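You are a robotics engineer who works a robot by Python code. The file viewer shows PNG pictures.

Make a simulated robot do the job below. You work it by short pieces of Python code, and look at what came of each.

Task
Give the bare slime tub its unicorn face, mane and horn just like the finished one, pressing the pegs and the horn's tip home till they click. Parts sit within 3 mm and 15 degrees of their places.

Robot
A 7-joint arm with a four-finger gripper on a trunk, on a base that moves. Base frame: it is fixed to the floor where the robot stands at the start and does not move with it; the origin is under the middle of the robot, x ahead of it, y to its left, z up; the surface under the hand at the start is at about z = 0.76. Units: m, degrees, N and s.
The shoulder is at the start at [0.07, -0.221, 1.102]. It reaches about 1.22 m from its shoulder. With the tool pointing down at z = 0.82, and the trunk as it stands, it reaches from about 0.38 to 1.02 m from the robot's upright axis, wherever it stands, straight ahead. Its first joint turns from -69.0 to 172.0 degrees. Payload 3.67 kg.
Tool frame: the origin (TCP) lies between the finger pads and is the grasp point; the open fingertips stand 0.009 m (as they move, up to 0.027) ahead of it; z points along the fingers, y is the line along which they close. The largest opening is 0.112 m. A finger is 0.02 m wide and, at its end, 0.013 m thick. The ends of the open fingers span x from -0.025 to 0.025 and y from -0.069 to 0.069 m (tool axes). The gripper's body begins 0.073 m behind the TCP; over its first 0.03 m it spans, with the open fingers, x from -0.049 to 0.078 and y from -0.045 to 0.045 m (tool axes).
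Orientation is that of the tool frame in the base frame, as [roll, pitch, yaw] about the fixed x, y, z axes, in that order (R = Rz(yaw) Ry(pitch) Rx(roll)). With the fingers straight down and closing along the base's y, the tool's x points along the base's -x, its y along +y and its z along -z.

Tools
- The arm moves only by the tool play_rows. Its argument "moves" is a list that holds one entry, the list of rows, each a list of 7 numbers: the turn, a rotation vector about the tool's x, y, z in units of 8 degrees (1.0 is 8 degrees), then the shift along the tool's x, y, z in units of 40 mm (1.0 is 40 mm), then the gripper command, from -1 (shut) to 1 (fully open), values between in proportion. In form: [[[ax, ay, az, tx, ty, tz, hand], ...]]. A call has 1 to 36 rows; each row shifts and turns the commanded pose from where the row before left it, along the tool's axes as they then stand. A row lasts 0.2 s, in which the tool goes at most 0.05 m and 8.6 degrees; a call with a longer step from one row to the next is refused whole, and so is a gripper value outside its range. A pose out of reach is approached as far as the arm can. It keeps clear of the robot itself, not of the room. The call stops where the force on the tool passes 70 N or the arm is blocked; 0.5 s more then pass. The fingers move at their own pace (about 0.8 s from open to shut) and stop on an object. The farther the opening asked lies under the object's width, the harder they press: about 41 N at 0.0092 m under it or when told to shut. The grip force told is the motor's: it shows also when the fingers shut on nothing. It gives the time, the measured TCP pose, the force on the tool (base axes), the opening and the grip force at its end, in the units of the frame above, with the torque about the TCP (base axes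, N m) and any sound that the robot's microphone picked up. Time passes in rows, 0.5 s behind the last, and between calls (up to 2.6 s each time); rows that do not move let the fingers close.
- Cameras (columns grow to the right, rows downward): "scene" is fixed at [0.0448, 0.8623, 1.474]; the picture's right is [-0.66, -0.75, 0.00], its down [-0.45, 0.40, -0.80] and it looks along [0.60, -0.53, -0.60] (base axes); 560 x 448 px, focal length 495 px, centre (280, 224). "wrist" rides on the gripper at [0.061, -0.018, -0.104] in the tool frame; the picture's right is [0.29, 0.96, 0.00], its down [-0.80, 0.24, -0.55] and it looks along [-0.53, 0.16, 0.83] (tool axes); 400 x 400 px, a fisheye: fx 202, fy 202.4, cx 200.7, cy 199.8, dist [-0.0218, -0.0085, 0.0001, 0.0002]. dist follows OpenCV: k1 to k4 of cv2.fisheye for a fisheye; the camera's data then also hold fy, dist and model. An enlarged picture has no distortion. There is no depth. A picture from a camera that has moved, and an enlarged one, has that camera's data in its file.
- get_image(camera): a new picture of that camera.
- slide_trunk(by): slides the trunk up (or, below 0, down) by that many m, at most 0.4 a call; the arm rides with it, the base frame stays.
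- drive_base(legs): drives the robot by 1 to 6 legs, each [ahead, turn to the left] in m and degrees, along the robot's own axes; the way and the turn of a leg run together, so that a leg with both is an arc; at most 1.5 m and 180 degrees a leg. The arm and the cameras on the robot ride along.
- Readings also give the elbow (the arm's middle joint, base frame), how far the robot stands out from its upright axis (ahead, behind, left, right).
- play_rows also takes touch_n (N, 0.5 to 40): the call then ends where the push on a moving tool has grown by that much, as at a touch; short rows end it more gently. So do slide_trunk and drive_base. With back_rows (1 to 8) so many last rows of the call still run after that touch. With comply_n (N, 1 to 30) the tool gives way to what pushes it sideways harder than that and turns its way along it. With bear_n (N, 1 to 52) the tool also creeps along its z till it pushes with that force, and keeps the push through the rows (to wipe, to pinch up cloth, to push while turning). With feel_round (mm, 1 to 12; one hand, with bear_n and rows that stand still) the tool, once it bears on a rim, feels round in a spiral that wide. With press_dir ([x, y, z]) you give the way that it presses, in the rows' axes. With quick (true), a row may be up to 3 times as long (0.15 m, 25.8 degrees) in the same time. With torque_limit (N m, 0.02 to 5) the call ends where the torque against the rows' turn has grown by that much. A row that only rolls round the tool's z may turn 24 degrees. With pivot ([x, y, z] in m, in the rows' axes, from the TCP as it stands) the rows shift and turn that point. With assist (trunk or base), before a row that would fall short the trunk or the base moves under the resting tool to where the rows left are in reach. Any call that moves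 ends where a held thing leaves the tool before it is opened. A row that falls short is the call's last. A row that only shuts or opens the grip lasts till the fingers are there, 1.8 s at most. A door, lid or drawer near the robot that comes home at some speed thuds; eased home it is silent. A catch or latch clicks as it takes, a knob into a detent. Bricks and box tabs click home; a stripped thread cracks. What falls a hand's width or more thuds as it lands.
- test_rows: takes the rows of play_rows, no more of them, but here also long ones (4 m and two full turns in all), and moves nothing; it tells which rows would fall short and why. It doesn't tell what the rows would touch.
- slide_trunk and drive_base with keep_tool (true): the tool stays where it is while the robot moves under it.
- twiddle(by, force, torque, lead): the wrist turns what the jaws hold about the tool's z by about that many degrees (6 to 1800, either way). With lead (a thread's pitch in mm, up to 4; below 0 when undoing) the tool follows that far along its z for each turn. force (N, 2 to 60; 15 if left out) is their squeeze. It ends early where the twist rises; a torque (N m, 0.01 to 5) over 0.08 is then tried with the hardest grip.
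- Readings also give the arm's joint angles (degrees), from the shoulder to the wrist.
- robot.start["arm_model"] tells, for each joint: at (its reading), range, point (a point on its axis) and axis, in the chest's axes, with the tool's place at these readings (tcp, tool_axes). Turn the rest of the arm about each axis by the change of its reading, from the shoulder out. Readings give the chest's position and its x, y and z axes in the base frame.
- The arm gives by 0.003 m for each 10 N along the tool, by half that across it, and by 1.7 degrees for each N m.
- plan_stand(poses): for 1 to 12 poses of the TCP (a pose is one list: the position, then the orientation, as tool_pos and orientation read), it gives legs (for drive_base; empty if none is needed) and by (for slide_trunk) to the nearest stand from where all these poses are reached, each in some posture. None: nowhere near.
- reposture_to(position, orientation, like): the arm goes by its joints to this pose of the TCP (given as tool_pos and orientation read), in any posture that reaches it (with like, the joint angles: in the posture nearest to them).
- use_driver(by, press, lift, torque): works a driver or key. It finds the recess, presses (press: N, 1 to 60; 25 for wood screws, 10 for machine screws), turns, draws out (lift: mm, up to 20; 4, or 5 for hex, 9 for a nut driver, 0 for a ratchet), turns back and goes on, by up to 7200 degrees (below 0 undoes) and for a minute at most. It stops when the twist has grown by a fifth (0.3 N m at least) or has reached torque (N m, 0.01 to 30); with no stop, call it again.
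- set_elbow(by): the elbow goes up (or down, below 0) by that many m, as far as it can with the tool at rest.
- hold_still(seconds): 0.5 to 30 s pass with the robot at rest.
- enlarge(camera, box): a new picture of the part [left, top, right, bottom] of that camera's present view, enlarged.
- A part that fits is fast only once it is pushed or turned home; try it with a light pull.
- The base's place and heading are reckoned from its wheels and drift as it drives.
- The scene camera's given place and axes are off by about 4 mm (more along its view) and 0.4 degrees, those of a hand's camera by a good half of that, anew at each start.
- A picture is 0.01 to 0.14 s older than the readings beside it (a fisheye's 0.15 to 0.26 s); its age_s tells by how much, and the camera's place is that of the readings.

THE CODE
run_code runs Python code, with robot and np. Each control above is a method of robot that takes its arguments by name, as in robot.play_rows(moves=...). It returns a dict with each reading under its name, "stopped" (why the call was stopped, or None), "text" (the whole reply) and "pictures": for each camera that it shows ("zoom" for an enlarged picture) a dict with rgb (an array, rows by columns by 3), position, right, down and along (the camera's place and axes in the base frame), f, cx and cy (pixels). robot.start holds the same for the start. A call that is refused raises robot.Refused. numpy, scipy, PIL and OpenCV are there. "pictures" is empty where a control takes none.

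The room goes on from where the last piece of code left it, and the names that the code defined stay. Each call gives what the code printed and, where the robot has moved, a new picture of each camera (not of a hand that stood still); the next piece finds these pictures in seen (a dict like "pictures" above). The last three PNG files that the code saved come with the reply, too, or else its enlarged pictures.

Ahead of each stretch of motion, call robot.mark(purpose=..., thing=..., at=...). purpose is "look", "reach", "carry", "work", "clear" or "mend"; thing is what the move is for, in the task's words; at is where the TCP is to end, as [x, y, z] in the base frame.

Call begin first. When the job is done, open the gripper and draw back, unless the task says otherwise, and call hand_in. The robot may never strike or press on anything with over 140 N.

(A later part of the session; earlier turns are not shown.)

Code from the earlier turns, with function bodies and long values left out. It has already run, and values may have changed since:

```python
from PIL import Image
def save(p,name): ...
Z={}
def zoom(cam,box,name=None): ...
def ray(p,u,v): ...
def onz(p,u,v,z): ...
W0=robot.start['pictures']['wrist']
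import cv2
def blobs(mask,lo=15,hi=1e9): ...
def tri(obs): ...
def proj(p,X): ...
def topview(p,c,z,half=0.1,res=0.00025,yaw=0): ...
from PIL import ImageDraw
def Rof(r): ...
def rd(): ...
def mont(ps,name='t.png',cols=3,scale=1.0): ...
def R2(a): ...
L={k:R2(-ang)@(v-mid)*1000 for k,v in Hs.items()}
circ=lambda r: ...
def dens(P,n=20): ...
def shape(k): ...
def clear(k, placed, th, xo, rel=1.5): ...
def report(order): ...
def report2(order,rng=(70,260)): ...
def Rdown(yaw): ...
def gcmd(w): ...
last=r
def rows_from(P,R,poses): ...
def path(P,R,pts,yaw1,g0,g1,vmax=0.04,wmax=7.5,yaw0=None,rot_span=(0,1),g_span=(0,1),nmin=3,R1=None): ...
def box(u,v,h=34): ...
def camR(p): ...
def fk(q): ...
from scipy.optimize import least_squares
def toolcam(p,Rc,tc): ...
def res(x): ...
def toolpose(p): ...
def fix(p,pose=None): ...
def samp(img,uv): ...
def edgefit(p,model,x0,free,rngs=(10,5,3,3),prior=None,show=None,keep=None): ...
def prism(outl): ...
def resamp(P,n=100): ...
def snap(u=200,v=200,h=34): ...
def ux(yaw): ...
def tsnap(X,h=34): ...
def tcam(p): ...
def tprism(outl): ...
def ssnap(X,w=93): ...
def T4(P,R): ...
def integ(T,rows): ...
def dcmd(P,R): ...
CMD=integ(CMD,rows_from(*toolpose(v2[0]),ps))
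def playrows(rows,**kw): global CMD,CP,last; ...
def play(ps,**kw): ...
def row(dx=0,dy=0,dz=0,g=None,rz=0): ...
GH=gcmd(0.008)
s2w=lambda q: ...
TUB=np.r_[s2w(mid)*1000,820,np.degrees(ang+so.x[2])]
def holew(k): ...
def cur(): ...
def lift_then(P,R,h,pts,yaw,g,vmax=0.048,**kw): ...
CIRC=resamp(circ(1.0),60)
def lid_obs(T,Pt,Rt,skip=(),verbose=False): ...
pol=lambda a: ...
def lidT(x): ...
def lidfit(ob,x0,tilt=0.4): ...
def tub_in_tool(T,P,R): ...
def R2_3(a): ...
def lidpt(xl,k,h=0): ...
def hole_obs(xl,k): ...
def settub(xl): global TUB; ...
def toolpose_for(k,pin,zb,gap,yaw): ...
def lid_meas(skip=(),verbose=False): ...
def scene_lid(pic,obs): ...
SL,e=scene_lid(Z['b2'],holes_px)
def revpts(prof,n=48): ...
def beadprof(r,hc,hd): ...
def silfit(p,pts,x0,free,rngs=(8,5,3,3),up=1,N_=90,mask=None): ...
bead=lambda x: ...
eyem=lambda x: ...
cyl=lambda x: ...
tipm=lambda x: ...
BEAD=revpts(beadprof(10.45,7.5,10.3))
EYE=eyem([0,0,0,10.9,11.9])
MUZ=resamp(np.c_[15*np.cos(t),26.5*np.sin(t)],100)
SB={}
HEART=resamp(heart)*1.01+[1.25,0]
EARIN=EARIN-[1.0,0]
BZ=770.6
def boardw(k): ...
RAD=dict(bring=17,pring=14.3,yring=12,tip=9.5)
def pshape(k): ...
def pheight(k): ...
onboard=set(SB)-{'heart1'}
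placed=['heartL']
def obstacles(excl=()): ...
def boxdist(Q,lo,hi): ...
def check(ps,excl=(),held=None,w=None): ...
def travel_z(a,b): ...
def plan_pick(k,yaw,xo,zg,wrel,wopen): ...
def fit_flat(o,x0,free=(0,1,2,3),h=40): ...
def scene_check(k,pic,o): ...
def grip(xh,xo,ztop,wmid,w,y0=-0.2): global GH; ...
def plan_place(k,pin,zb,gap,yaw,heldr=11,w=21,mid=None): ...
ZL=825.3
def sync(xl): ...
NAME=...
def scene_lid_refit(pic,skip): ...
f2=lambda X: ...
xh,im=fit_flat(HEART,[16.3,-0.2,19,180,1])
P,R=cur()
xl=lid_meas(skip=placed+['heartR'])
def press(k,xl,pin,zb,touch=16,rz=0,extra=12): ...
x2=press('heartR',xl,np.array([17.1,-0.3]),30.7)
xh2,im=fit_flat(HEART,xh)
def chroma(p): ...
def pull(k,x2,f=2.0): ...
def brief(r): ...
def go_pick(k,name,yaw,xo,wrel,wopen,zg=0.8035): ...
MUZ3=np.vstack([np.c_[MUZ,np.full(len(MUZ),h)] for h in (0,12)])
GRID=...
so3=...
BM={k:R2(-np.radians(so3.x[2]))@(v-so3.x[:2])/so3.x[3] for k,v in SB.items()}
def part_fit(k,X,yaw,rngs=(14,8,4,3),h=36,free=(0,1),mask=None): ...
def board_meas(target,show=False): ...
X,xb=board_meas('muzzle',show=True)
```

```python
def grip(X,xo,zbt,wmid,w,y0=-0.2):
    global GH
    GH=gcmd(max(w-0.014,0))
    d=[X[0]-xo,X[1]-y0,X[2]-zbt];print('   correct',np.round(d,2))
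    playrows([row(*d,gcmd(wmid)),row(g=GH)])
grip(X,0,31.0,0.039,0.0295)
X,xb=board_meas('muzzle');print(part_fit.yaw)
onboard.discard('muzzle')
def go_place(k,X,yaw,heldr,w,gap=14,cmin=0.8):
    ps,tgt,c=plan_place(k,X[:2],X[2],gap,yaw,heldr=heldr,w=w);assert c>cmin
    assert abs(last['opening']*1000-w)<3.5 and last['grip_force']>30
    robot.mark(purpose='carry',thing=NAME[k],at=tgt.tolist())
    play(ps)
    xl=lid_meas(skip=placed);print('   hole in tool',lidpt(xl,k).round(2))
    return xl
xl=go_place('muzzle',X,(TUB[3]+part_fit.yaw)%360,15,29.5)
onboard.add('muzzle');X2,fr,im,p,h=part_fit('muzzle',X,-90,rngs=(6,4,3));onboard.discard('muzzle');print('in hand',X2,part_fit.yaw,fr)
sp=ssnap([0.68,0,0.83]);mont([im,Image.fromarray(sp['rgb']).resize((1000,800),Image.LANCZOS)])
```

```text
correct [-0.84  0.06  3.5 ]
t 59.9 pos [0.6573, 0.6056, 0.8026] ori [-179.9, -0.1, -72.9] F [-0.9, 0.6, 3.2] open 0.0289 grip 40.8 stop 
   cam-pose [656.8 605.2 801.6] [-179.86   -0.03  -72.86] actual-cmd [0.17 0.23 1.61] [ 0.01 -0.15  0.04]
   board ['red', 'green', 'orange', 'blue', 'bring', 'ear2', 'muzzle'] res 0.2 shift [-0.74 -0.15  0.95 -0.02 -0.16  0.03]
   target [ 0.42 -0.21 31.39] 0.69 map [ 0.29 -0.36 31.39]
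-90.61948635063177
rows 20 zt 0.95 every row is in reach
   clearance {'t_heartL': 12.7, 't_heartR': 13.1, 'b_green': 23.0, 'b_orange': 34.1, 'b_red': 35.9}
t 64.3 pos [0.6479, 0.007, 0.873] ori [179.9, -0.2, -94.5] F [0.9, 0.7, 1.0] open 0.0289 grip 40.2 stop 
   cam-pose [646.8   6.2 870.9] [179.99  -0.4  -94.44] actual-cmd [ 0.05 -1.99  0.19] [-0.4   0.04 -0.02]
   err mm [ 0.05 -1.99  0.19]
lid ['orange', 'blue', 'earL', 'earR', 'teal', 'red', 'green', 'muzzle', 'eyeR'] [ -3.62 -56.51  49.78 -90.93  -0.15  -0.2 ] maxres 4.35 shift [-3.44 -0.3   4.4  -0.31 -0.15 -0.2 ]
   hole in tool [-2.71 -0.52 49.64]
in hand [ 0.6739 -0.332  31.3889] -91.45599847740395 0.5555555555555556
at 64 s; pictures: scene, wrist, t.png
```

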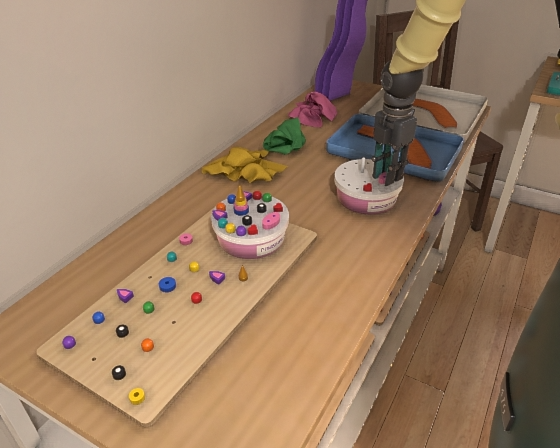

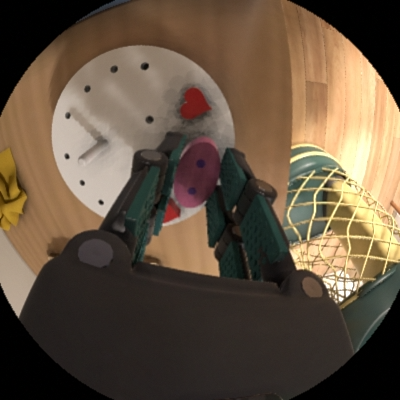

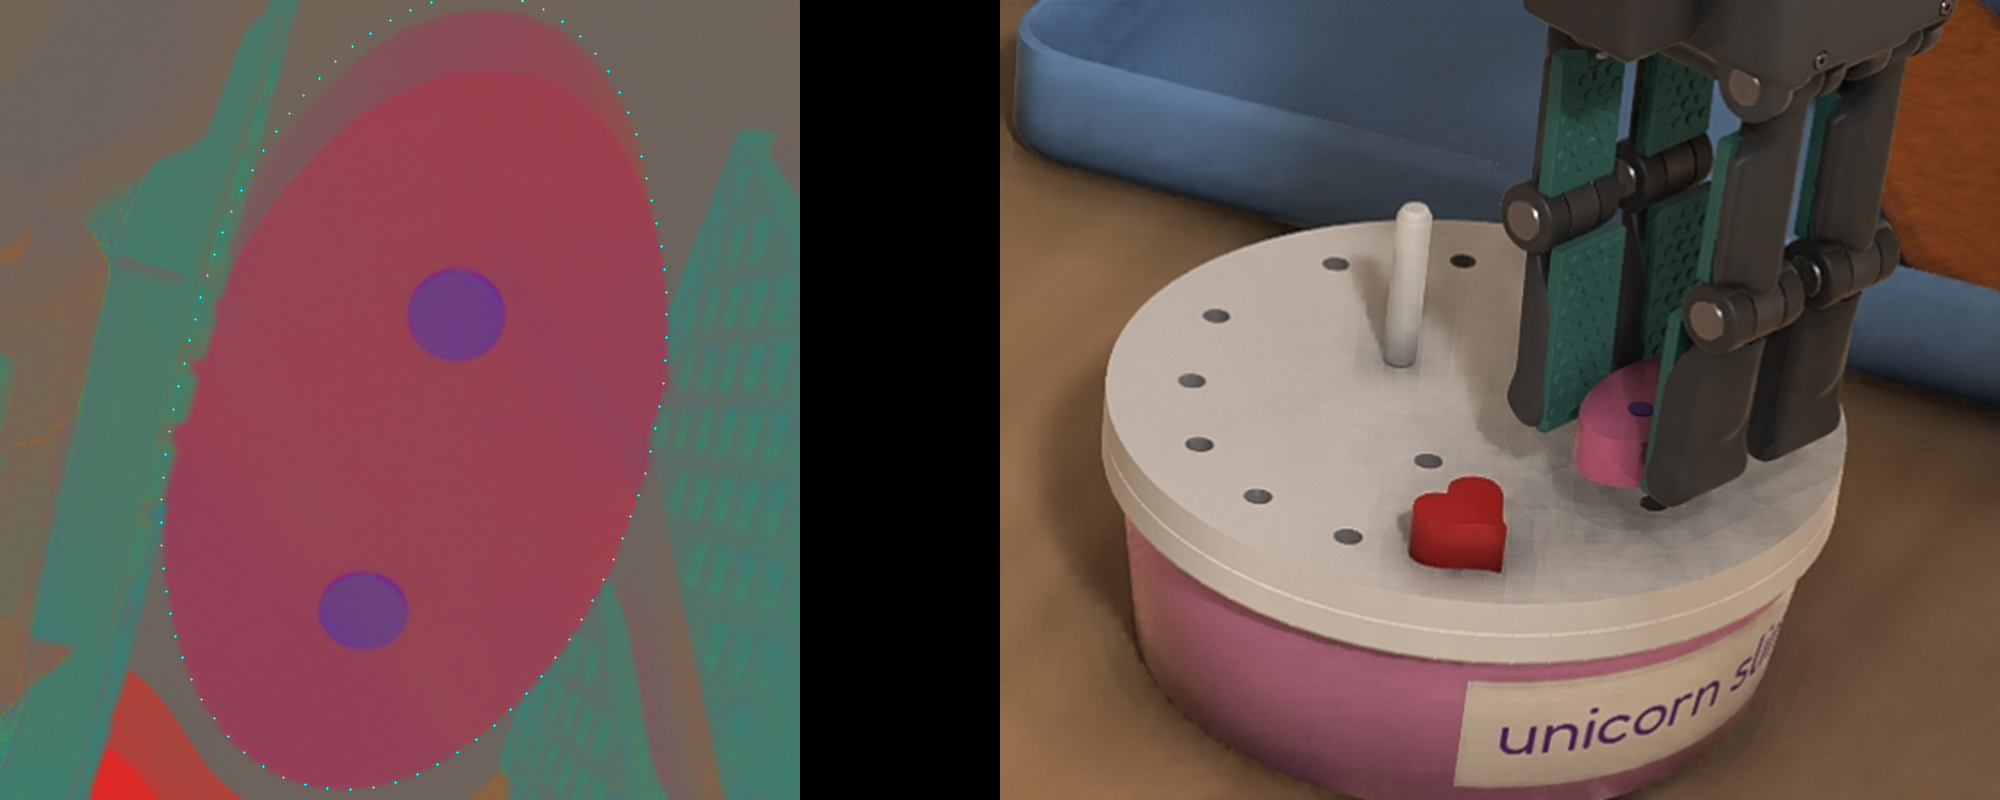

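```python
def lid_meas(skip=(),verbose=False):
    P,R=cur();x0=tub_in_tool(TUB,P,R)
    ob,pics=lid_obs(TUB,P,R,skip=skip)
    while True:
        xl,rs=lidfit(ob,x0);e=np.linalg.norm(rs.reshape(-1,2),axis=1)
        if e.max()<0.25 or len(ob)<=3: break
        ob.pop(list(ob)[int(e.argmax())])
    print('   lid',list(ob),xl.round(2),'maxres',e.max().round(2),'shift',(xl-x0).round(2))
    return xl
xl=lid_meas(skip=placed+['muzzle']);print(lidpt(xl,'muzzle'))
def muzm(x): # x,y,z(top),yaw,scale,pitch,nostril r,nostril v
    out=[]
    for o in (MUZ*x[4],CIRC[::2]*x[6]+[0,x[7]],CIRC[::2]*x[6]-[0,x[7]]):
        Q=(o*[1,-1])@R2(np.radians(x[3])).T
        out.append((np.c_[Q,Q[:,0]*np.radians(x[5])]+x[:3])/1000)
    return out
p=tcam(tsnap([0,0,22],44))
for free in ([0,1,3,6,7],[0,1,2,3,6,7],[0,1,2,3,5,6,7]):
    x,e,fr,im=edgefit(chroma(p),muzm,[0.4,-0.2,19.4,-91,1,0,3.1,11.1],free,rngs=(8,4,3,3));print(x.round(2),e,fr)
mont([im,Image.fromarray(p['rgb']).resize((800,800))])
```

```text
lid ['orange', 'blue', 'earL', 'earR', 'teal', 'red', 'green', 'eyeR'] [ -3.65 -56.57  49.9  -90.93  -0.11  -0.23] maxres 0.08 shift [-3.46 -0.36  4.51 -0.31 -0.11 -0.23]
[-2.7372 -0.5741 49.8003]
[  0.08  -0.07  19.4  -90.44   1.     0.     2.99  10.99] 0.4051253989123249 0.7125
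[ -0.62   0.11  20.89 -90.36   1.     0.     3.02  11.1 ] 0.22412638687287367 0.94375
[ -0.41   0.04  20.39 -90.52   1.    -1.01   3.02  11.17] 0.19996664449961887 0.9375
at 64 s; pictures: t.png
```

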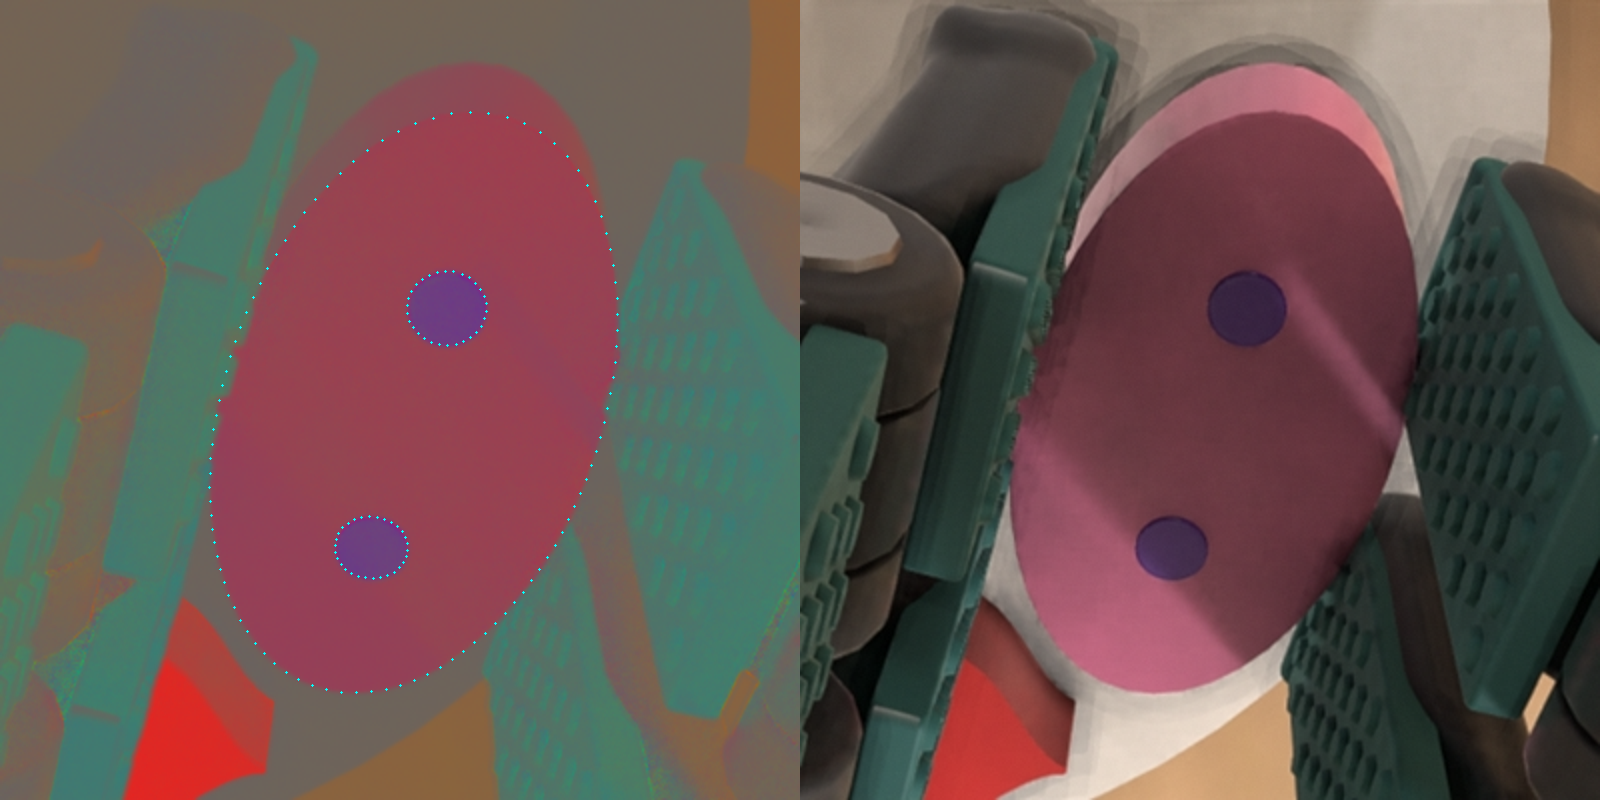

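```python
def scene_overlay(xl,k,pts_tool,hw,half=70):
    sp=ssnap(np.r_[SL[:2]+R2(np.radians(SL[3]))@L[k]*0.5,830]/1000)
    SL2=scene_lid_refit(sp,placed+[k]);Tst=T4(SL2[:3]/1000,R2_3(SL2[3]))@np.linalg.inv(lidT(xl))
    c=SL2[:2]+R2(np.radians(SL2[3]))@L[k];u,v=proj(sp,np.r_[c,SL2[2]+15]/1000).astype(int)
    sc=6;im2=Image.fromarray(sp['rgb']).crop((u-half,v-half,u+half,v+half)).resize((2*half*sc,)*2,Image.LANCZOS);d=ImageDraw.Draw(im2)
    f2=lambda X:[tuple(q) for q in (proj(sp,np.array(X)/1000@Tst[:3,:3].T+Tst[:3,3])-[u-half,v-half]+.5)*sc]
    for sg in (-1,1):
        for a,b in ((5,25),(-25,-5)): d.line(f2([[a,sg*hw,10],[a,sg*hw,27],[b,sg*hw,27],[b,sg*hw,10]]),fill='yellow')
    for q in f2(pts_tool): d.ellipse([q[0]-1.5,q[1]-1.5,q[0]+1.5,q[1]+1.5],fill='cyan')
    return im2
Q=muzm([-0.1,0,19.6,-90.4,1,0,3,11])
scene_overlay(xl,'muzzle',np.vstack(Q+[Q[0]+[0,0,0.012]])*1000,14.7,half=80).save('t.png')
```

```text
['orange', 'blue', 'earL', 'earR', 'teal', 'yellow', 'purple', 'eyeL'] [693.2338  -5.2089 822.619   -3.59  ] 0.4354239203677821
at 64 s; pictures: t.png
```

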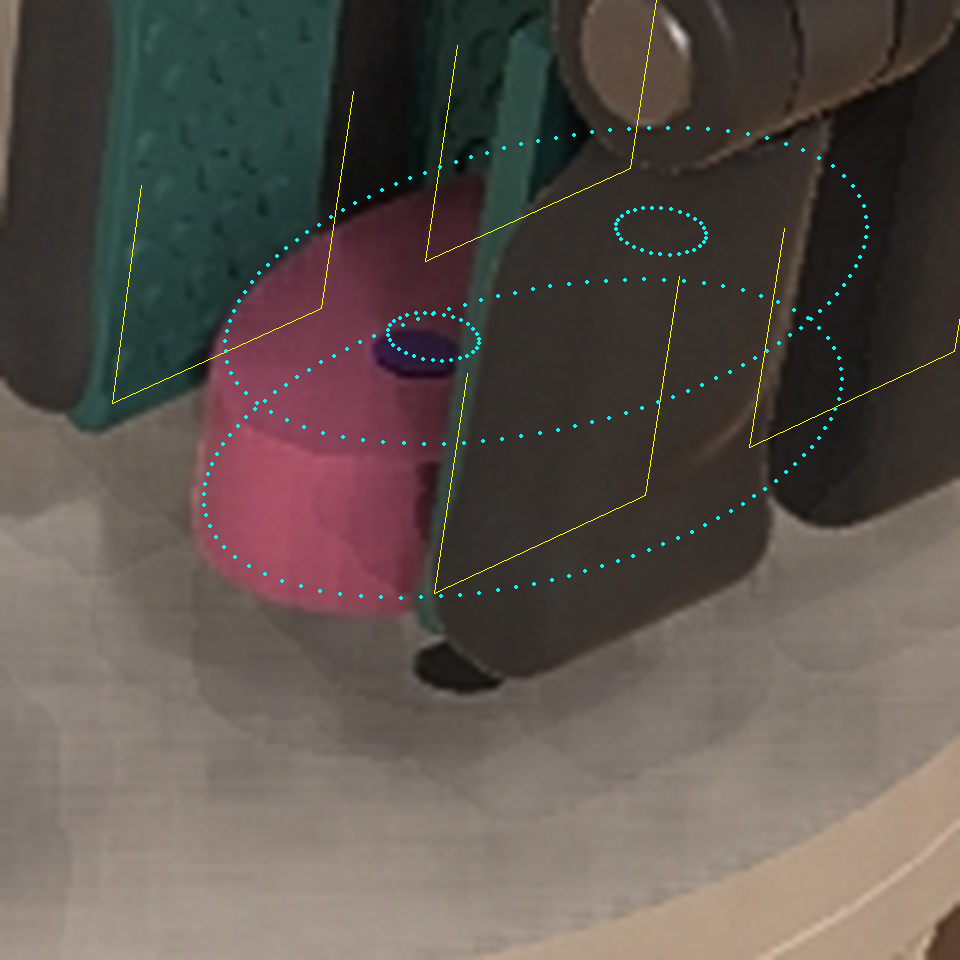

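```python
T_=lidT(xl);hc=[(T_[:3,:3]@np.c_[(L[k]+CIRC[::3]*3.27)/1000,np.zeros(20)].T).T+T_[:3,3] for k in ('muzzle','eyeL','earR','purple')]
scene_overlay(xl,'muzzle',np.vstack(Q+[Q[0]+[0,0,0.012]]+hc)*1000,14.7,half=140).resize((1260,1260)).save('t.png')
```

```text
['orange', 'blue', 'earL', 'earR', 'teal', 'yellow', 'purple', 'eyeL'] [693.2579  -5.2373 822.5961  -3.5903] 0.43578380336904843
at 64 s; pictures: t.png
```

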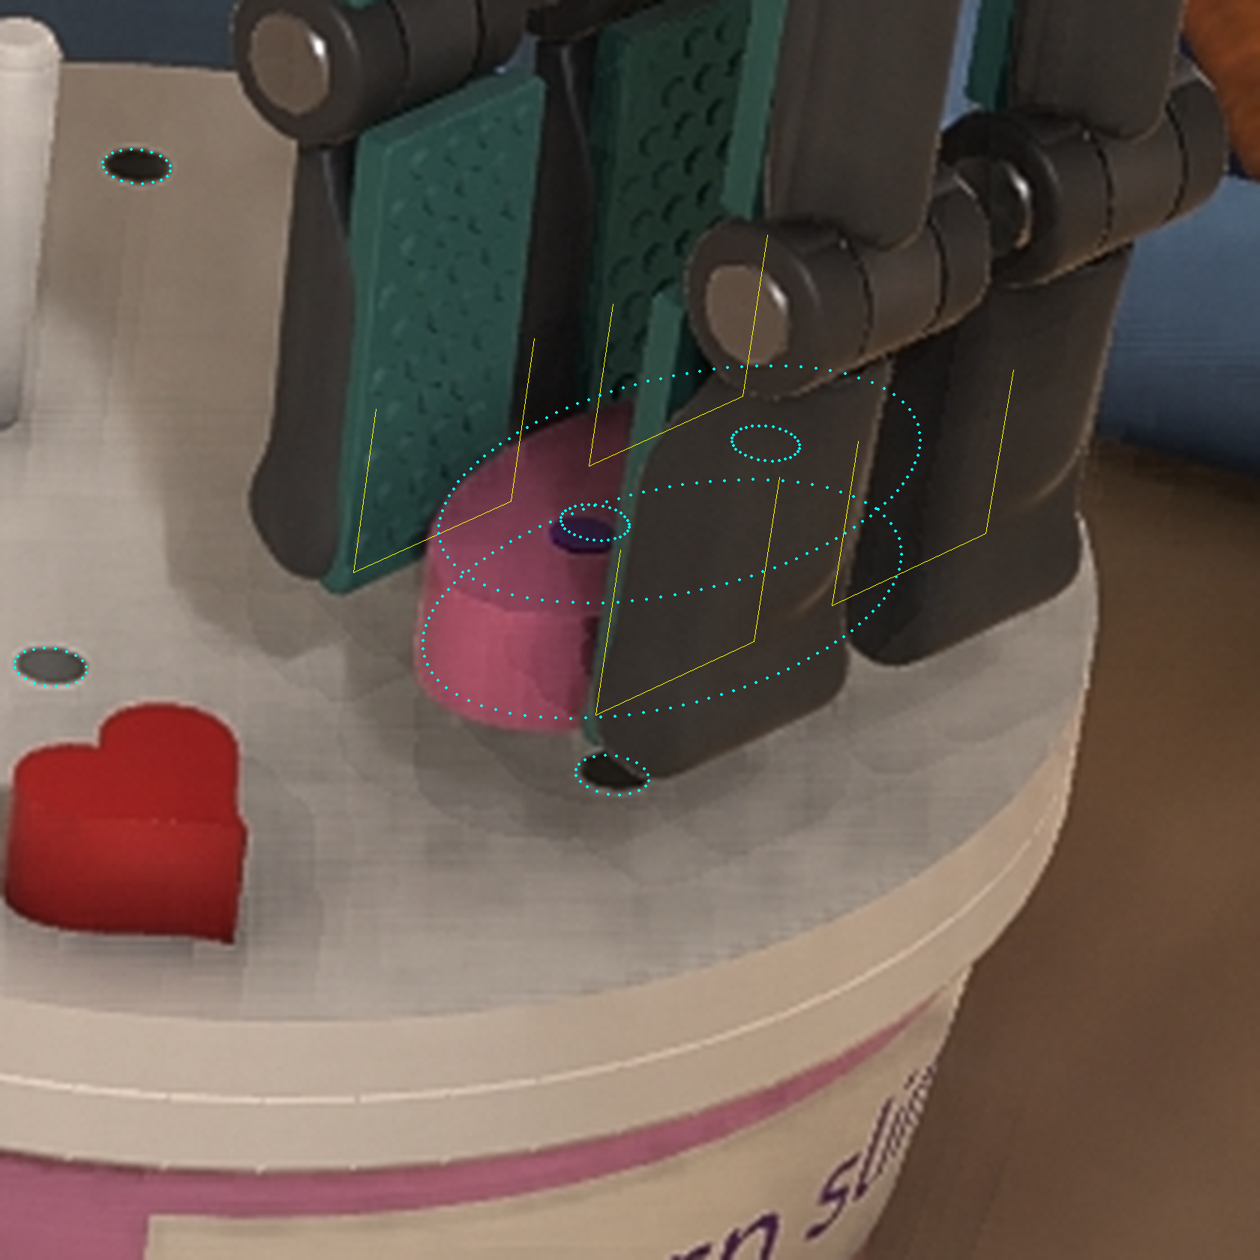

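```python
def press(k,xl,pin,zb,touch=16,rz=0,extra=12):
    sync(xl);h=lidpt(xl,k);d=h[2]-zb;dx,dy=h[:2]-pin
    print('   press: shift',round(dx,2),round(dy,2),'to home',round(d,1))
    P,R=cur();robot.mark(purpose='work',thing=NAME[k],at=[float(P[0]),float(P[1]),float(P[2]-d/1000)])
    first=max(min(d-11,4),0.5);n=int(np.ceil((d-first)/3.5));m=int(np.ceil(extra/1.8))
    rows=[row(dx,dy,first,GH,rz)]+[row(dz=(d-first)/n,g=GH)]*n+[row(dz=extra/m,g=GH)]*m
    playrows(rows,touch_n=touch)
    CMD[2,3]=P[2]-d/1000
    x2=lid_meas(skip=placed+[k]);h2=lidpt(x2,k);print('   hole in tool',h2.round(2),'went',round(h[2]-h2[2],2))
    CMD[2,3]=(ZL+x2[2]-0.5)/1000
    return x2
x2=press('muzzle',xl,np.array([-0.9,0.05]),32.7,rz=-0.4)
snapd='snap' in last['text']
if snapd: pull('muzzle',x2)
x,e,fr,im=edgefit(chroma(tcam(tsnap([0,0,22],44))),muzm,[-0.4,0,20.4,-91,1,0,3.0,11.1],[0,1,2,3],rngs=(8,4,3,3));print(x.round(2),e,fr)
save(ssnap([0.68,0,0.83]),'t.png')
```

```text
press: shift -1.84 -0.62 to home 17.1
t 66.7 pos [0.6472, 0.0096, 0.8571] ori [-179.9, -0.1, -94.0] F [-0.7, -0.2, 2.7] open 0.0289 grip 41.3 stop stopped in row 9: the force on the tool changed by as much as was asked; th
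    heard: snap
   cam-pose [648.6   7.6 856.6] [-179.93   -0.17  -93.92] actual-cmd [ 1.12 -2.39 10.49] [-0.18 -0.06  0.09]
   lid ['orange', 'blue', 'earL', 'earR', 'teal', 'red', 'green', 'eyeR'] [ -0.36 -56.12  31.91 -90.41  -0.03  -0.06] maxres 0.09 shift [ 1.07 -0.16 -0.89  0.13 -0.03 -0.06]
   hole in tool [ 0.04 -0.12 31.88] went 17.92
t 67.4 pos [0.6472, 0.01, 0.8571] ori [-179.9, -0.2, -94.0] F [-1.3, -1.6, -0.9] open 0.0289 grip 40.9 stop 
    mean force: [-1.24, -1.79, -0.54]
   cam-pose [648.7   8.  856.6] [-179.95   -0.18  -94.01] actual-cmd [ 1.17 -1.99 -1.69] [-0.19 -0.03  0.01]
   lid ['orange', 'blue', 'earL', 'earR', 'teal', 'red', 'green', 'eyeR'] [ -0.32 -56.12  31.97 -90.36  -0.1   -0.1 ] maxres 0.09 shift [ 1.11 -0.17 -1.01  0.17 -0.1  -0.1 ]
   PULL 1.57 mm: mean force [-1.24, -1.79, -0.54] lid moved in tool -0.0
[ -0.49   0.08  20.66 -90.41   1.     0.     3.    11.1 ] 0.20012332896219248 0.94375
at 67 s; pictures: scene, wrist, t.png
```

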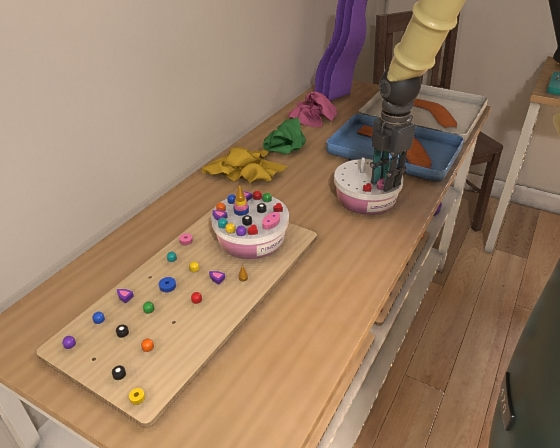

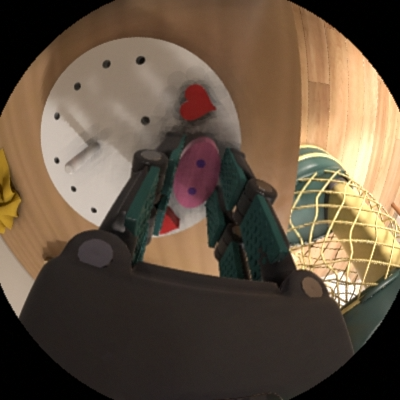

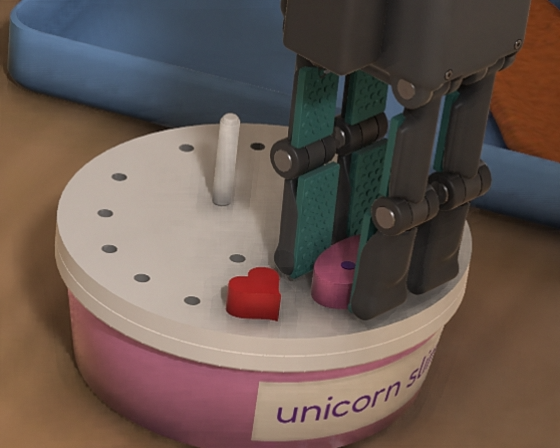

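```python
placed.append('muzzle');ZL=824.8;TUB[2]=ZL;CMD[2,3]-=0.0005
x3=lid_meas(skip=placed);settub(x3);TUB[2]=ZL;print(TUB)
def play(ps,**kw):
    ps=list(ps)+([ps[-1]] if len(ps)<36 else [])
    playrows(rows_from(*cur(),ps),**kw)
def pull(k,x2,f=2.2):
    z0=lidpt(x2,k)[2];d=(max(last['ft_force'][2],1.0)+f)/2.6
    playrows([row(dz=-d,g=GH),row(g=GH),row(g=GH)])
    x3=lid_meas(skip=placed+[k]);dz=lidpt(x3,k)[2]-z0
    print('   PULL',round(d,2),'mm: mean force',last['mean force'],'lid moved in tool',round(dz,2))
    CMD[2,3]=(ZL+lidpt(x3,k)[2]-last['mean force'][2]*0.3)/1000
    return last['mean force'][2],dz
def go_place(k,X,yaw,heldr,w,gap=14,cmin=0.8):
    ps,tgt,c=plan_place(k,X[:2],X[2],gap,yaw,heldr=heldr,w=w);assert c>cmin
    assert abs(last['opening']*1000-w)<3.5 and last['grip_force']>30
    robot.mark(purpose='carry',thing=NAME[k],at=tgt.tolist())
    play(ps)
    xl=lid_meas(skip=placed+[k]);print('   hole in tool',lidpt(xl,k).round(2))
    return xl
go_pick('eye1','left eye peg',197,15,0.036,0.038)
X,xb=board_meas('eye1',show=True)
```

```text
lid ['orange', 'blue', 'earL', 'earR', 'teal', 'red', 'green', 'eyeR'] [ -0.33 -56.1   31.9  -90.35  -0.14  -0.09] maxres 0.06 shift [ 1.1  -0.15 -0.27  0.19 -0.14 -0.09]
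[703.489    6.3536 824.8     -3.6709]
rows 22 zt 0.945 every row is in reach
   clearance {'t_heartR': 11.4, 't_heartL': 11.6, 'b_blue': 18.5, 'b_green': 24.5, 'b_ear2': 24.9}
t 68.4 pos [0.648, 0.0092, 0.8576] ori [180.0, -0.1, -94.0] F [0.0, 0.4, 0.0] open 0.0354 grip 0.1 stop 
    mean force: [-0.17, -0.76, -0.78]
   cam-pose [647.4  10.2 856.2] [-179.92   -0.1   -94.1 ] actual-cmd [-0.07  0.27 -0.81] [-0.11 -0.07 -0.08]
t 73.2 pos [0.7118, 0.6927, 0.8013] ori [-179.8, 0.2, -163.1] F [-0.5, 0.3, -0.2] open 0.0375 grip 0.1 stop 
   cam-pose [710.8 690.8 800.6] [-179.87    0.2  -163.02] actual-cmd [ 0.29 -1.08 -2.93] [-0.07 -0.22 -0.02]
   board ['green', 'blue', 'eye2', 'bring', 'heart1', 'heart2', 'muzzle'] res 0.2 shift [ 0.28  0.05 -2.24 -0.21 -0.4   0.05]
   target [15.53 -0.03 30.77] 0.64 map [15.59 -0.   30.77]
at 73 s; pictures: scene, wrist, t.png
```

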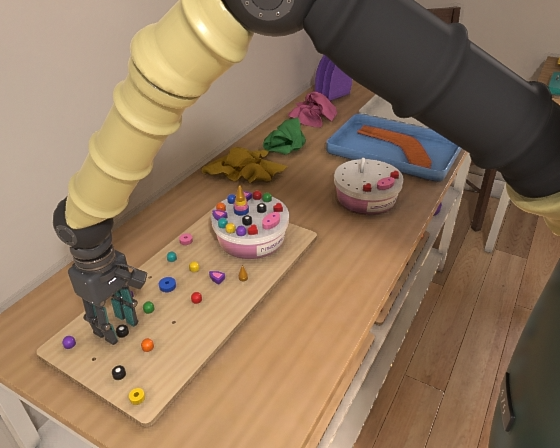

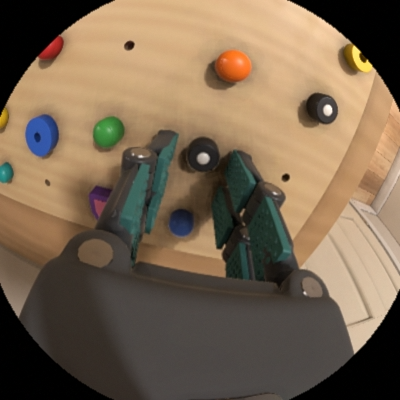

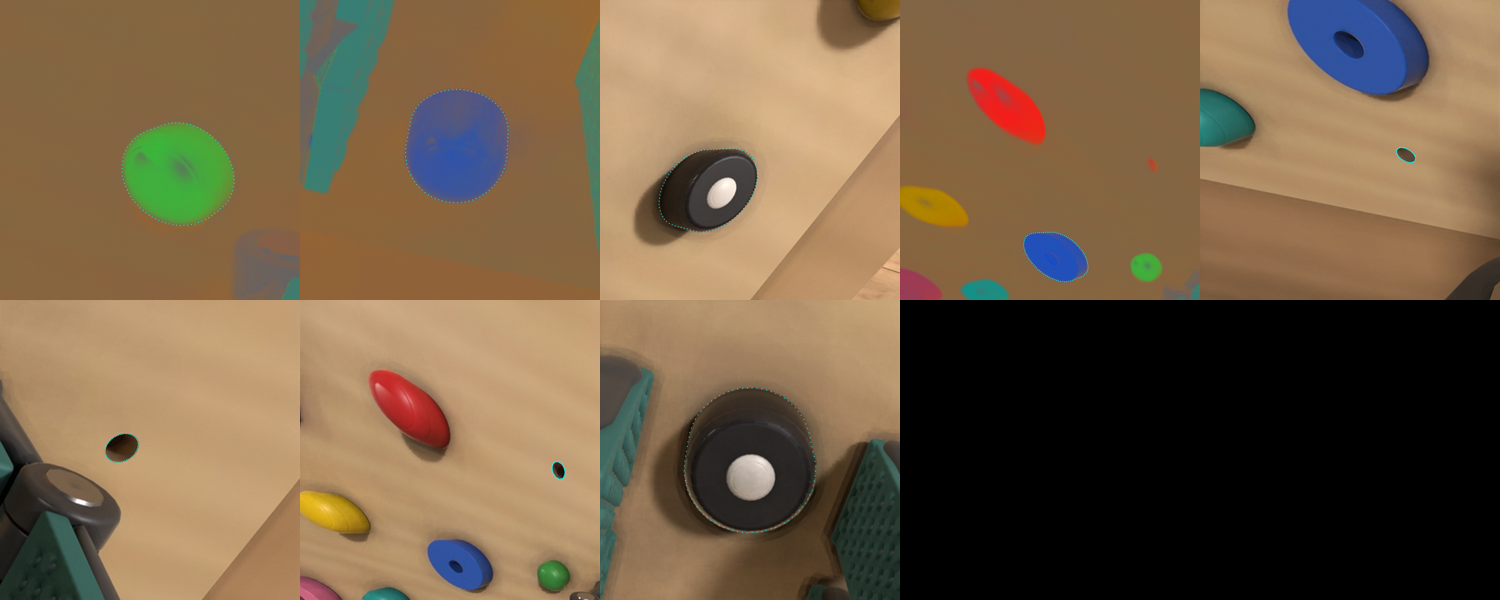

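```python
def grip(X,xo,zbt,wmid,w,y0=-0.2):
    global GH
    GH=gcmd(max(w-0.014,0))
    d=[X[0]-xo,X[1]-y0,X[2]-zbt];print('   correct',np.round(d,2))
    playrows([row(*d,gcmd(wmid)),row(g=GH)])
def glint(X):
    p=tcam(tsnap(X-[0,0,12.4],25));x,e,fr,im=edgefit(p,tprism(CIRC),[X[0],X[1],X[2]-12.4,0,3.9],[0,1,4],rngs=(25,14,8,4,3));print('   glint',x.round(2),round(fr,2));return x,im
grip(X,15.5,31.2,0.031,0.022)
X,xb=board_meas('eye1');g0,im=glint(X)
X=lidT(xb)[:3,:3]@np.r_[BM['eye1'],0]+xb[:3]
onboard.discard('eye1')
xl=go_place('eyeL',X,190,11,22)
g1,im=glint(X)
mont([im,Image.fromarray(ssnap([0.68,0,0.83])['rgb']).resize((1000,800),Image.LANCZOS)])
```

```text
correct [ 0.03  0.17 -0.43]
t 74.3 pos [0.7114, 0.6923, 0.8022] ori [-179.9, 0.2, -163.1] F [-0.1, -0.3, -0.1] open 0.0217 grip 41.4 stop 
   cam-pose [710.6 690.8 801.3] [-179.9     0.08 -163.07] actual-cmd [ 0.19 -1.28 -2.67] [-0.07 -0.1  -0.07]
   board ['green', 'orange', 'blue', 'eye2', 'bring', 'heart1', 'heart2', 'ear2', 'muzzle'] res 0.19 shift [ 0.26  0.79 -1.79 -0.2  -0.3   0.08]
   target [15.23  0.14 31.91] 0.69 map [15.52  0.55 31.91]
   glint [14.85  0.04 19.51  0.    4.  ] 1.0
rows 23 zt 0.98 every row is in reach
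   clearance {'post': 5.5, 't_heartL': 10.5, 'b_blue': 14.2, 't_muzzle': 24.8, 'b_ear2': 32.6}
t 79.3 pos [0.7092, 0.0352, 0.8715] ori [179.9, 0.1, -170.1] F [0.4, 0.7, 1.0] open 0.0217 grip 40.9 stop 
   cam-pose [708.6  34.5 868.7] [ 179.89    0.04 -170.14] actual-cmd [-0.06 -1.75 -2.03] [ 0.11 -0.02 -0.14]
   lid ['blue', 'earL', 'earR', 'red', 'green', 'purple', 'eyeR'] [  10.7   -28.54   47.65 -166.54   -0.06   -0.02] maxres 0.07 shift [ 0.45 -0.02  1.75 -0.21 -0.06 -0.02]
   hole in tool [16.09  0.51 47.63]
   glint [14.78  0.04 19.51  0.    4.03] 1.0
at 79 s; pictures: scene, wrist, t.png
```

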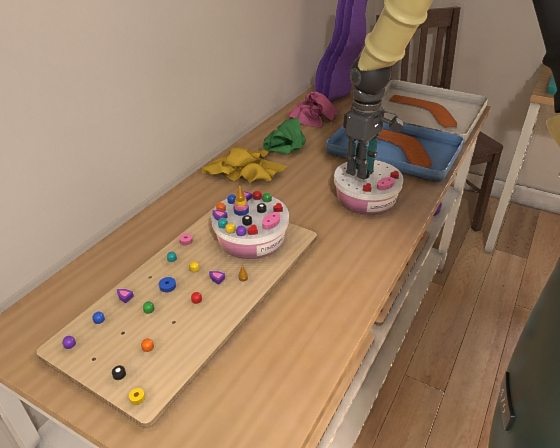

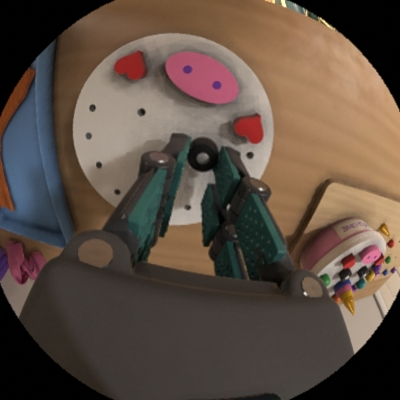

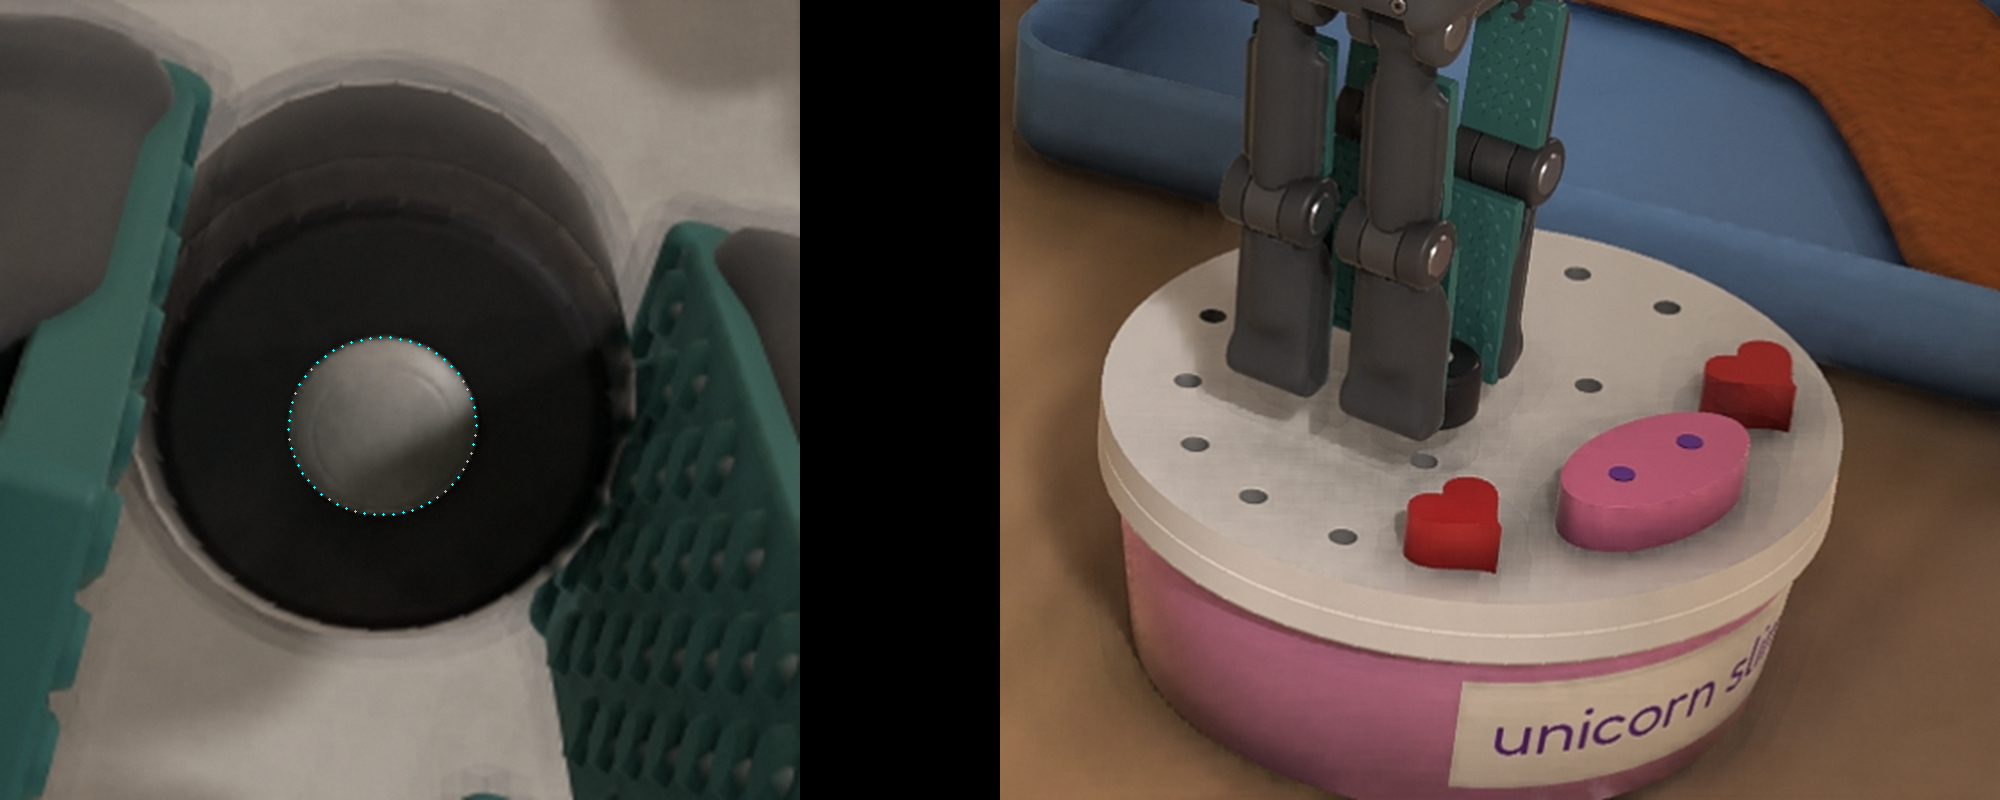

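```python
def seat(k,xl,pin,zb,**kw):
    x2=press(k,xl,np.array(pin),zb,**kw)
    if 'snap' in last['text']:
        f,dz=pull(k,x2);return dz<0.35
    return False
ok=seat('eyeL',xl,[15.1,0.0],32.0);print(ok)
save(ssnap([0.68,0,0.83]),'t.png')
```

```text
press: shift 0.99 0.51 to home 15.6
t 81.8 pos [0.7081, 0.0354, 0.8567] ori [179.9, 0.1, -170.1] F [-1.1, 0.3, 2.1] open 0.0217 grip 41.1 stop stopped in row 10: the force on the tool changed by as much as was asked; t
    heard: snap
   cam-pose [708.8  35.1 854.6] [ 179.88   -0.04 -170.27] actual-cmd [ 1.2  -1.41  9.76] [ 0.11  0.06 -0.27]
   lid ['blue', 'earL', 'earR', 'red', 'green', 'purple', 'eyeR'] [  10.05  -29.25   31.2  -166.48    0.04    0.04] maxres 0.09 shift [ 0.34 -0.2  -0.82  0.06  0.04  0.04]
   hole in tool [15.41 -0.19 31.22] went 16.41
t 82.4 pos [0.7081, 0.0354, 0.8567] ori [179.9, 0.2, -170.1] F [1.0, -0.2, -0.7] open 0.0217 grip 41.1 stop 
    mean force: [1.26, -0.51, -0.8]
   cam-pose [708.7  35.2 854.6] [ 179.9     0.07 -170.27] actual-cmd [ 1.1  -1.4  -2.55] [ 0.11 -0.05 -0.27]
   lid ['blue', 'earL', 'earR', 'red', 'green', 'purple', 'eyeR'] [  10.06  -29.26   31.26 -166.46   -0.01    0.1 ] maxres 0.05 shift [ 0.35 -0.2  -1.1   0.08 -0.01  0.1 ]
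   PULL 1.65 mm: mean force [1.26, -0.51, -0.8] lid moved in tool 0.02
True
at 82 s; pictures: scene, wrist, t.png
```

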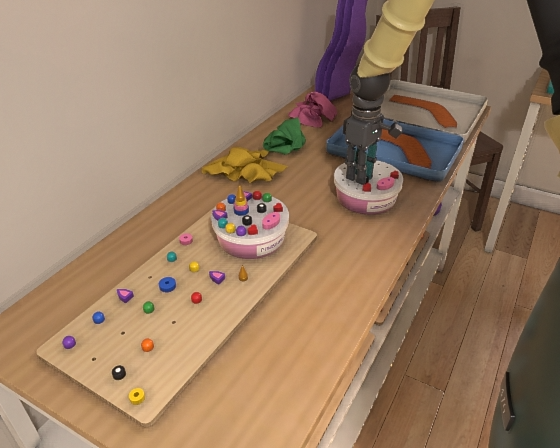

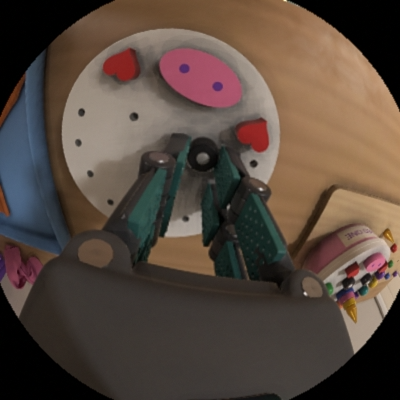

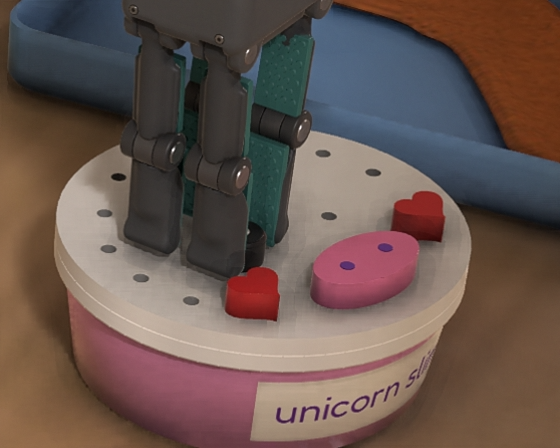

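```python
placed.append('eyeL')
def pull(k,x2):
    z0=lidpt(x2,k)[2];d=float(np.clip((last['ft_force'][2]+2.2)/2.2,1.8,2.2))
    playrows([row(dz=-d,g=GH),row(g=GH),row(g=GH)])
    x3=lid_meas(skip=placed+[k]);dz=lidpt(x3,k)[2]-z0
    print('   PULL',round(d,2),'mm: mean force',last['mean force'],'lid moved in tool',round(dz,2))
    CMD[2,3]=(ZL+lidpt(x3,k)[2]-last['mean force'][2]*0.3)/1000;settub(x3);TUB[2]=ZL
    return last['mean force'][2],dz
def fetch(bk,k,pyaw,xo,wrel,w,zbt,wopen=0.038,zg=0.8055):
    go_pick(bk,NAME[k],pyaw,xo,wrel,wopen,zg=zg)
    X,xb=board_meas(bk)
    assert abs(X[0]-xo)<5 and abs(X[1])<5 and 28<X[2]<40
    grip(X,xo,zbt,w/1000+0.009,w/1000)
    X,xb=board_meas(bk);Xm=lidT(xb)[:3,:3]@np.r_[BM[bk],0]+xb[:3]
    return X,Xm
X,Xm=fetch('eye2','eyeR',197,15.5,0.027,22,31.2)
g0,im=glint(X);onboard.discard('eye2')
xl=go_place('eyeR',X,163,11,22,gap=13)
g1,im=glint(X)
mont([im,Image.fromarray(ssnap([0.68,0,0.83])['rgb']).resize((1000,800),Image.LANCZOS)])
```

```text
rows 23 zt 0.945 every row is in reach
   clearance {'post': -2.5, 't_heartL': 6.3, 't_muzzle': 23.5, 'b_orange': 24.6, 'b_yring': 36.8}
Traceback (most recent call last):
  File "code55", line 17, in <module>
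    X,Xm=fetch('eye2','eyeR',197,15.5,0.027,22,31.2)
         ~~~~~^^^^^^^^^^^^^^^^^^^^^^^^^^^^^^^^^^^^^^
  File "code55", line 11, in fetch
    go_pick(bk,NAME[k],pyaw,xo,wrel,wopen,zg=zg)
    ~~~~~~~^^^^^^^^^^^^^^^^^^^^^^^^^^^^^^^^^^^^^
  File "code46", line 18, in go_pick
    ps,tgt,c=plan_pick(k,yaw,xo,zg,wrel,wopen);assert c>0.8
                                                      ^^^^^
AssertionError
at 82 s; pictures: scene, wrist
```

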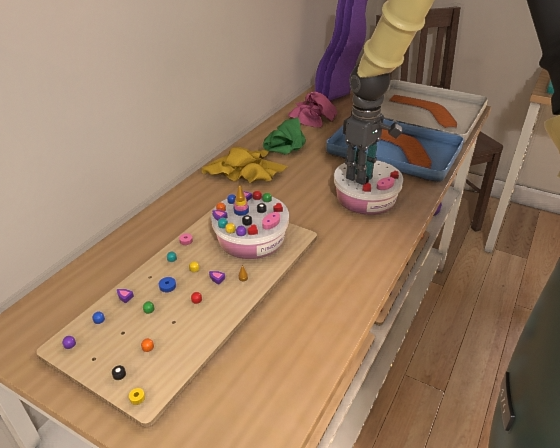

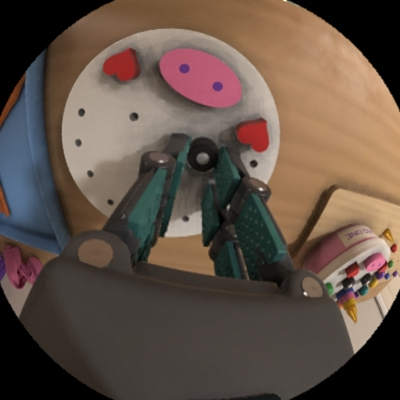

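```python
x3=lid_meas(skip=placed)
sp=ssnap([0.68,0.01,0.85]);SL2=scene_lid_refit(sp,placed);Tst=T4(SL2[:3]/1000,R2_3(SL2[3]))@np.linalg.inv(lidT(x3))
yy,zz=np.meshgrid(np.arange(-45,45,0.1),np.arange(-70,35,0.1))
Xg=np.stack([np.full(yy.shape,25.),yy,zz],-1)/1000@Tst[:3,:3].T+Tst[:3,3]
uv=proj(sp,Xg).astype(np.float32);side=Image.fromarray(cv2.remap(sp['rgb'],uv[...,0],uv[...,1],cv2.INTER_CUBIC));d=ImageDraw.Draw(side)
for y in range(-40,41,10): d.line([((y+45)*10,0),((y+45)*10,1050)],fill=(255,255,0));d.text(((y+45)*10+3,3),str(y))
for z in range(-60,31,10): d.line([(0,(z+70)*10),(900,(z+70)*10)],fill=(255,255,0));d.text((3,(z+70)*10+3),str(z))
side.save('t.png')
c=SL[:2]+R2(np.radians(SL[3]))@L['post']
for h in (0,38,40,42,44,46): print(h,proj(Z['b2'],np.r_[c,SL[2]+h]/1000))
b=Z['b2']['rgb'][50:170,200:290];Image.fromarray(b).resize((720,960),Image.LANCZOS).save('t2.png')
print('post in tool',lidpt(x3,'post'))
```

```text
lid ['blue', 'earL', 'earR', 'red', 'green', 'purple', 'eyeR'] [  10.08  -29.25   31.24 -166.44    0.01    0.1 ] maxres 0.05 shift [ 0.37 -0.2  -0.24  0.1   0.01  0.1 ]
['orange', 'earL', 'teal', 'red', 'yellow', 'green', 'purple', 'eyeR'] [691.8548  -1.6634 824.4569  -3.7893] 0.5353660435687857
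0 [236.0583 148.181 ]
38 [245.2989  68.7871]
40 [245.7948  64.5263]
42 [246.2917  60.257 ]
44 [246.7896  55.9794]
46 [247.2885  51.6933]
post in tool [-13.2518 -34.8799  31.2826]
at 82 s; pictures: t.png, t2.png
```

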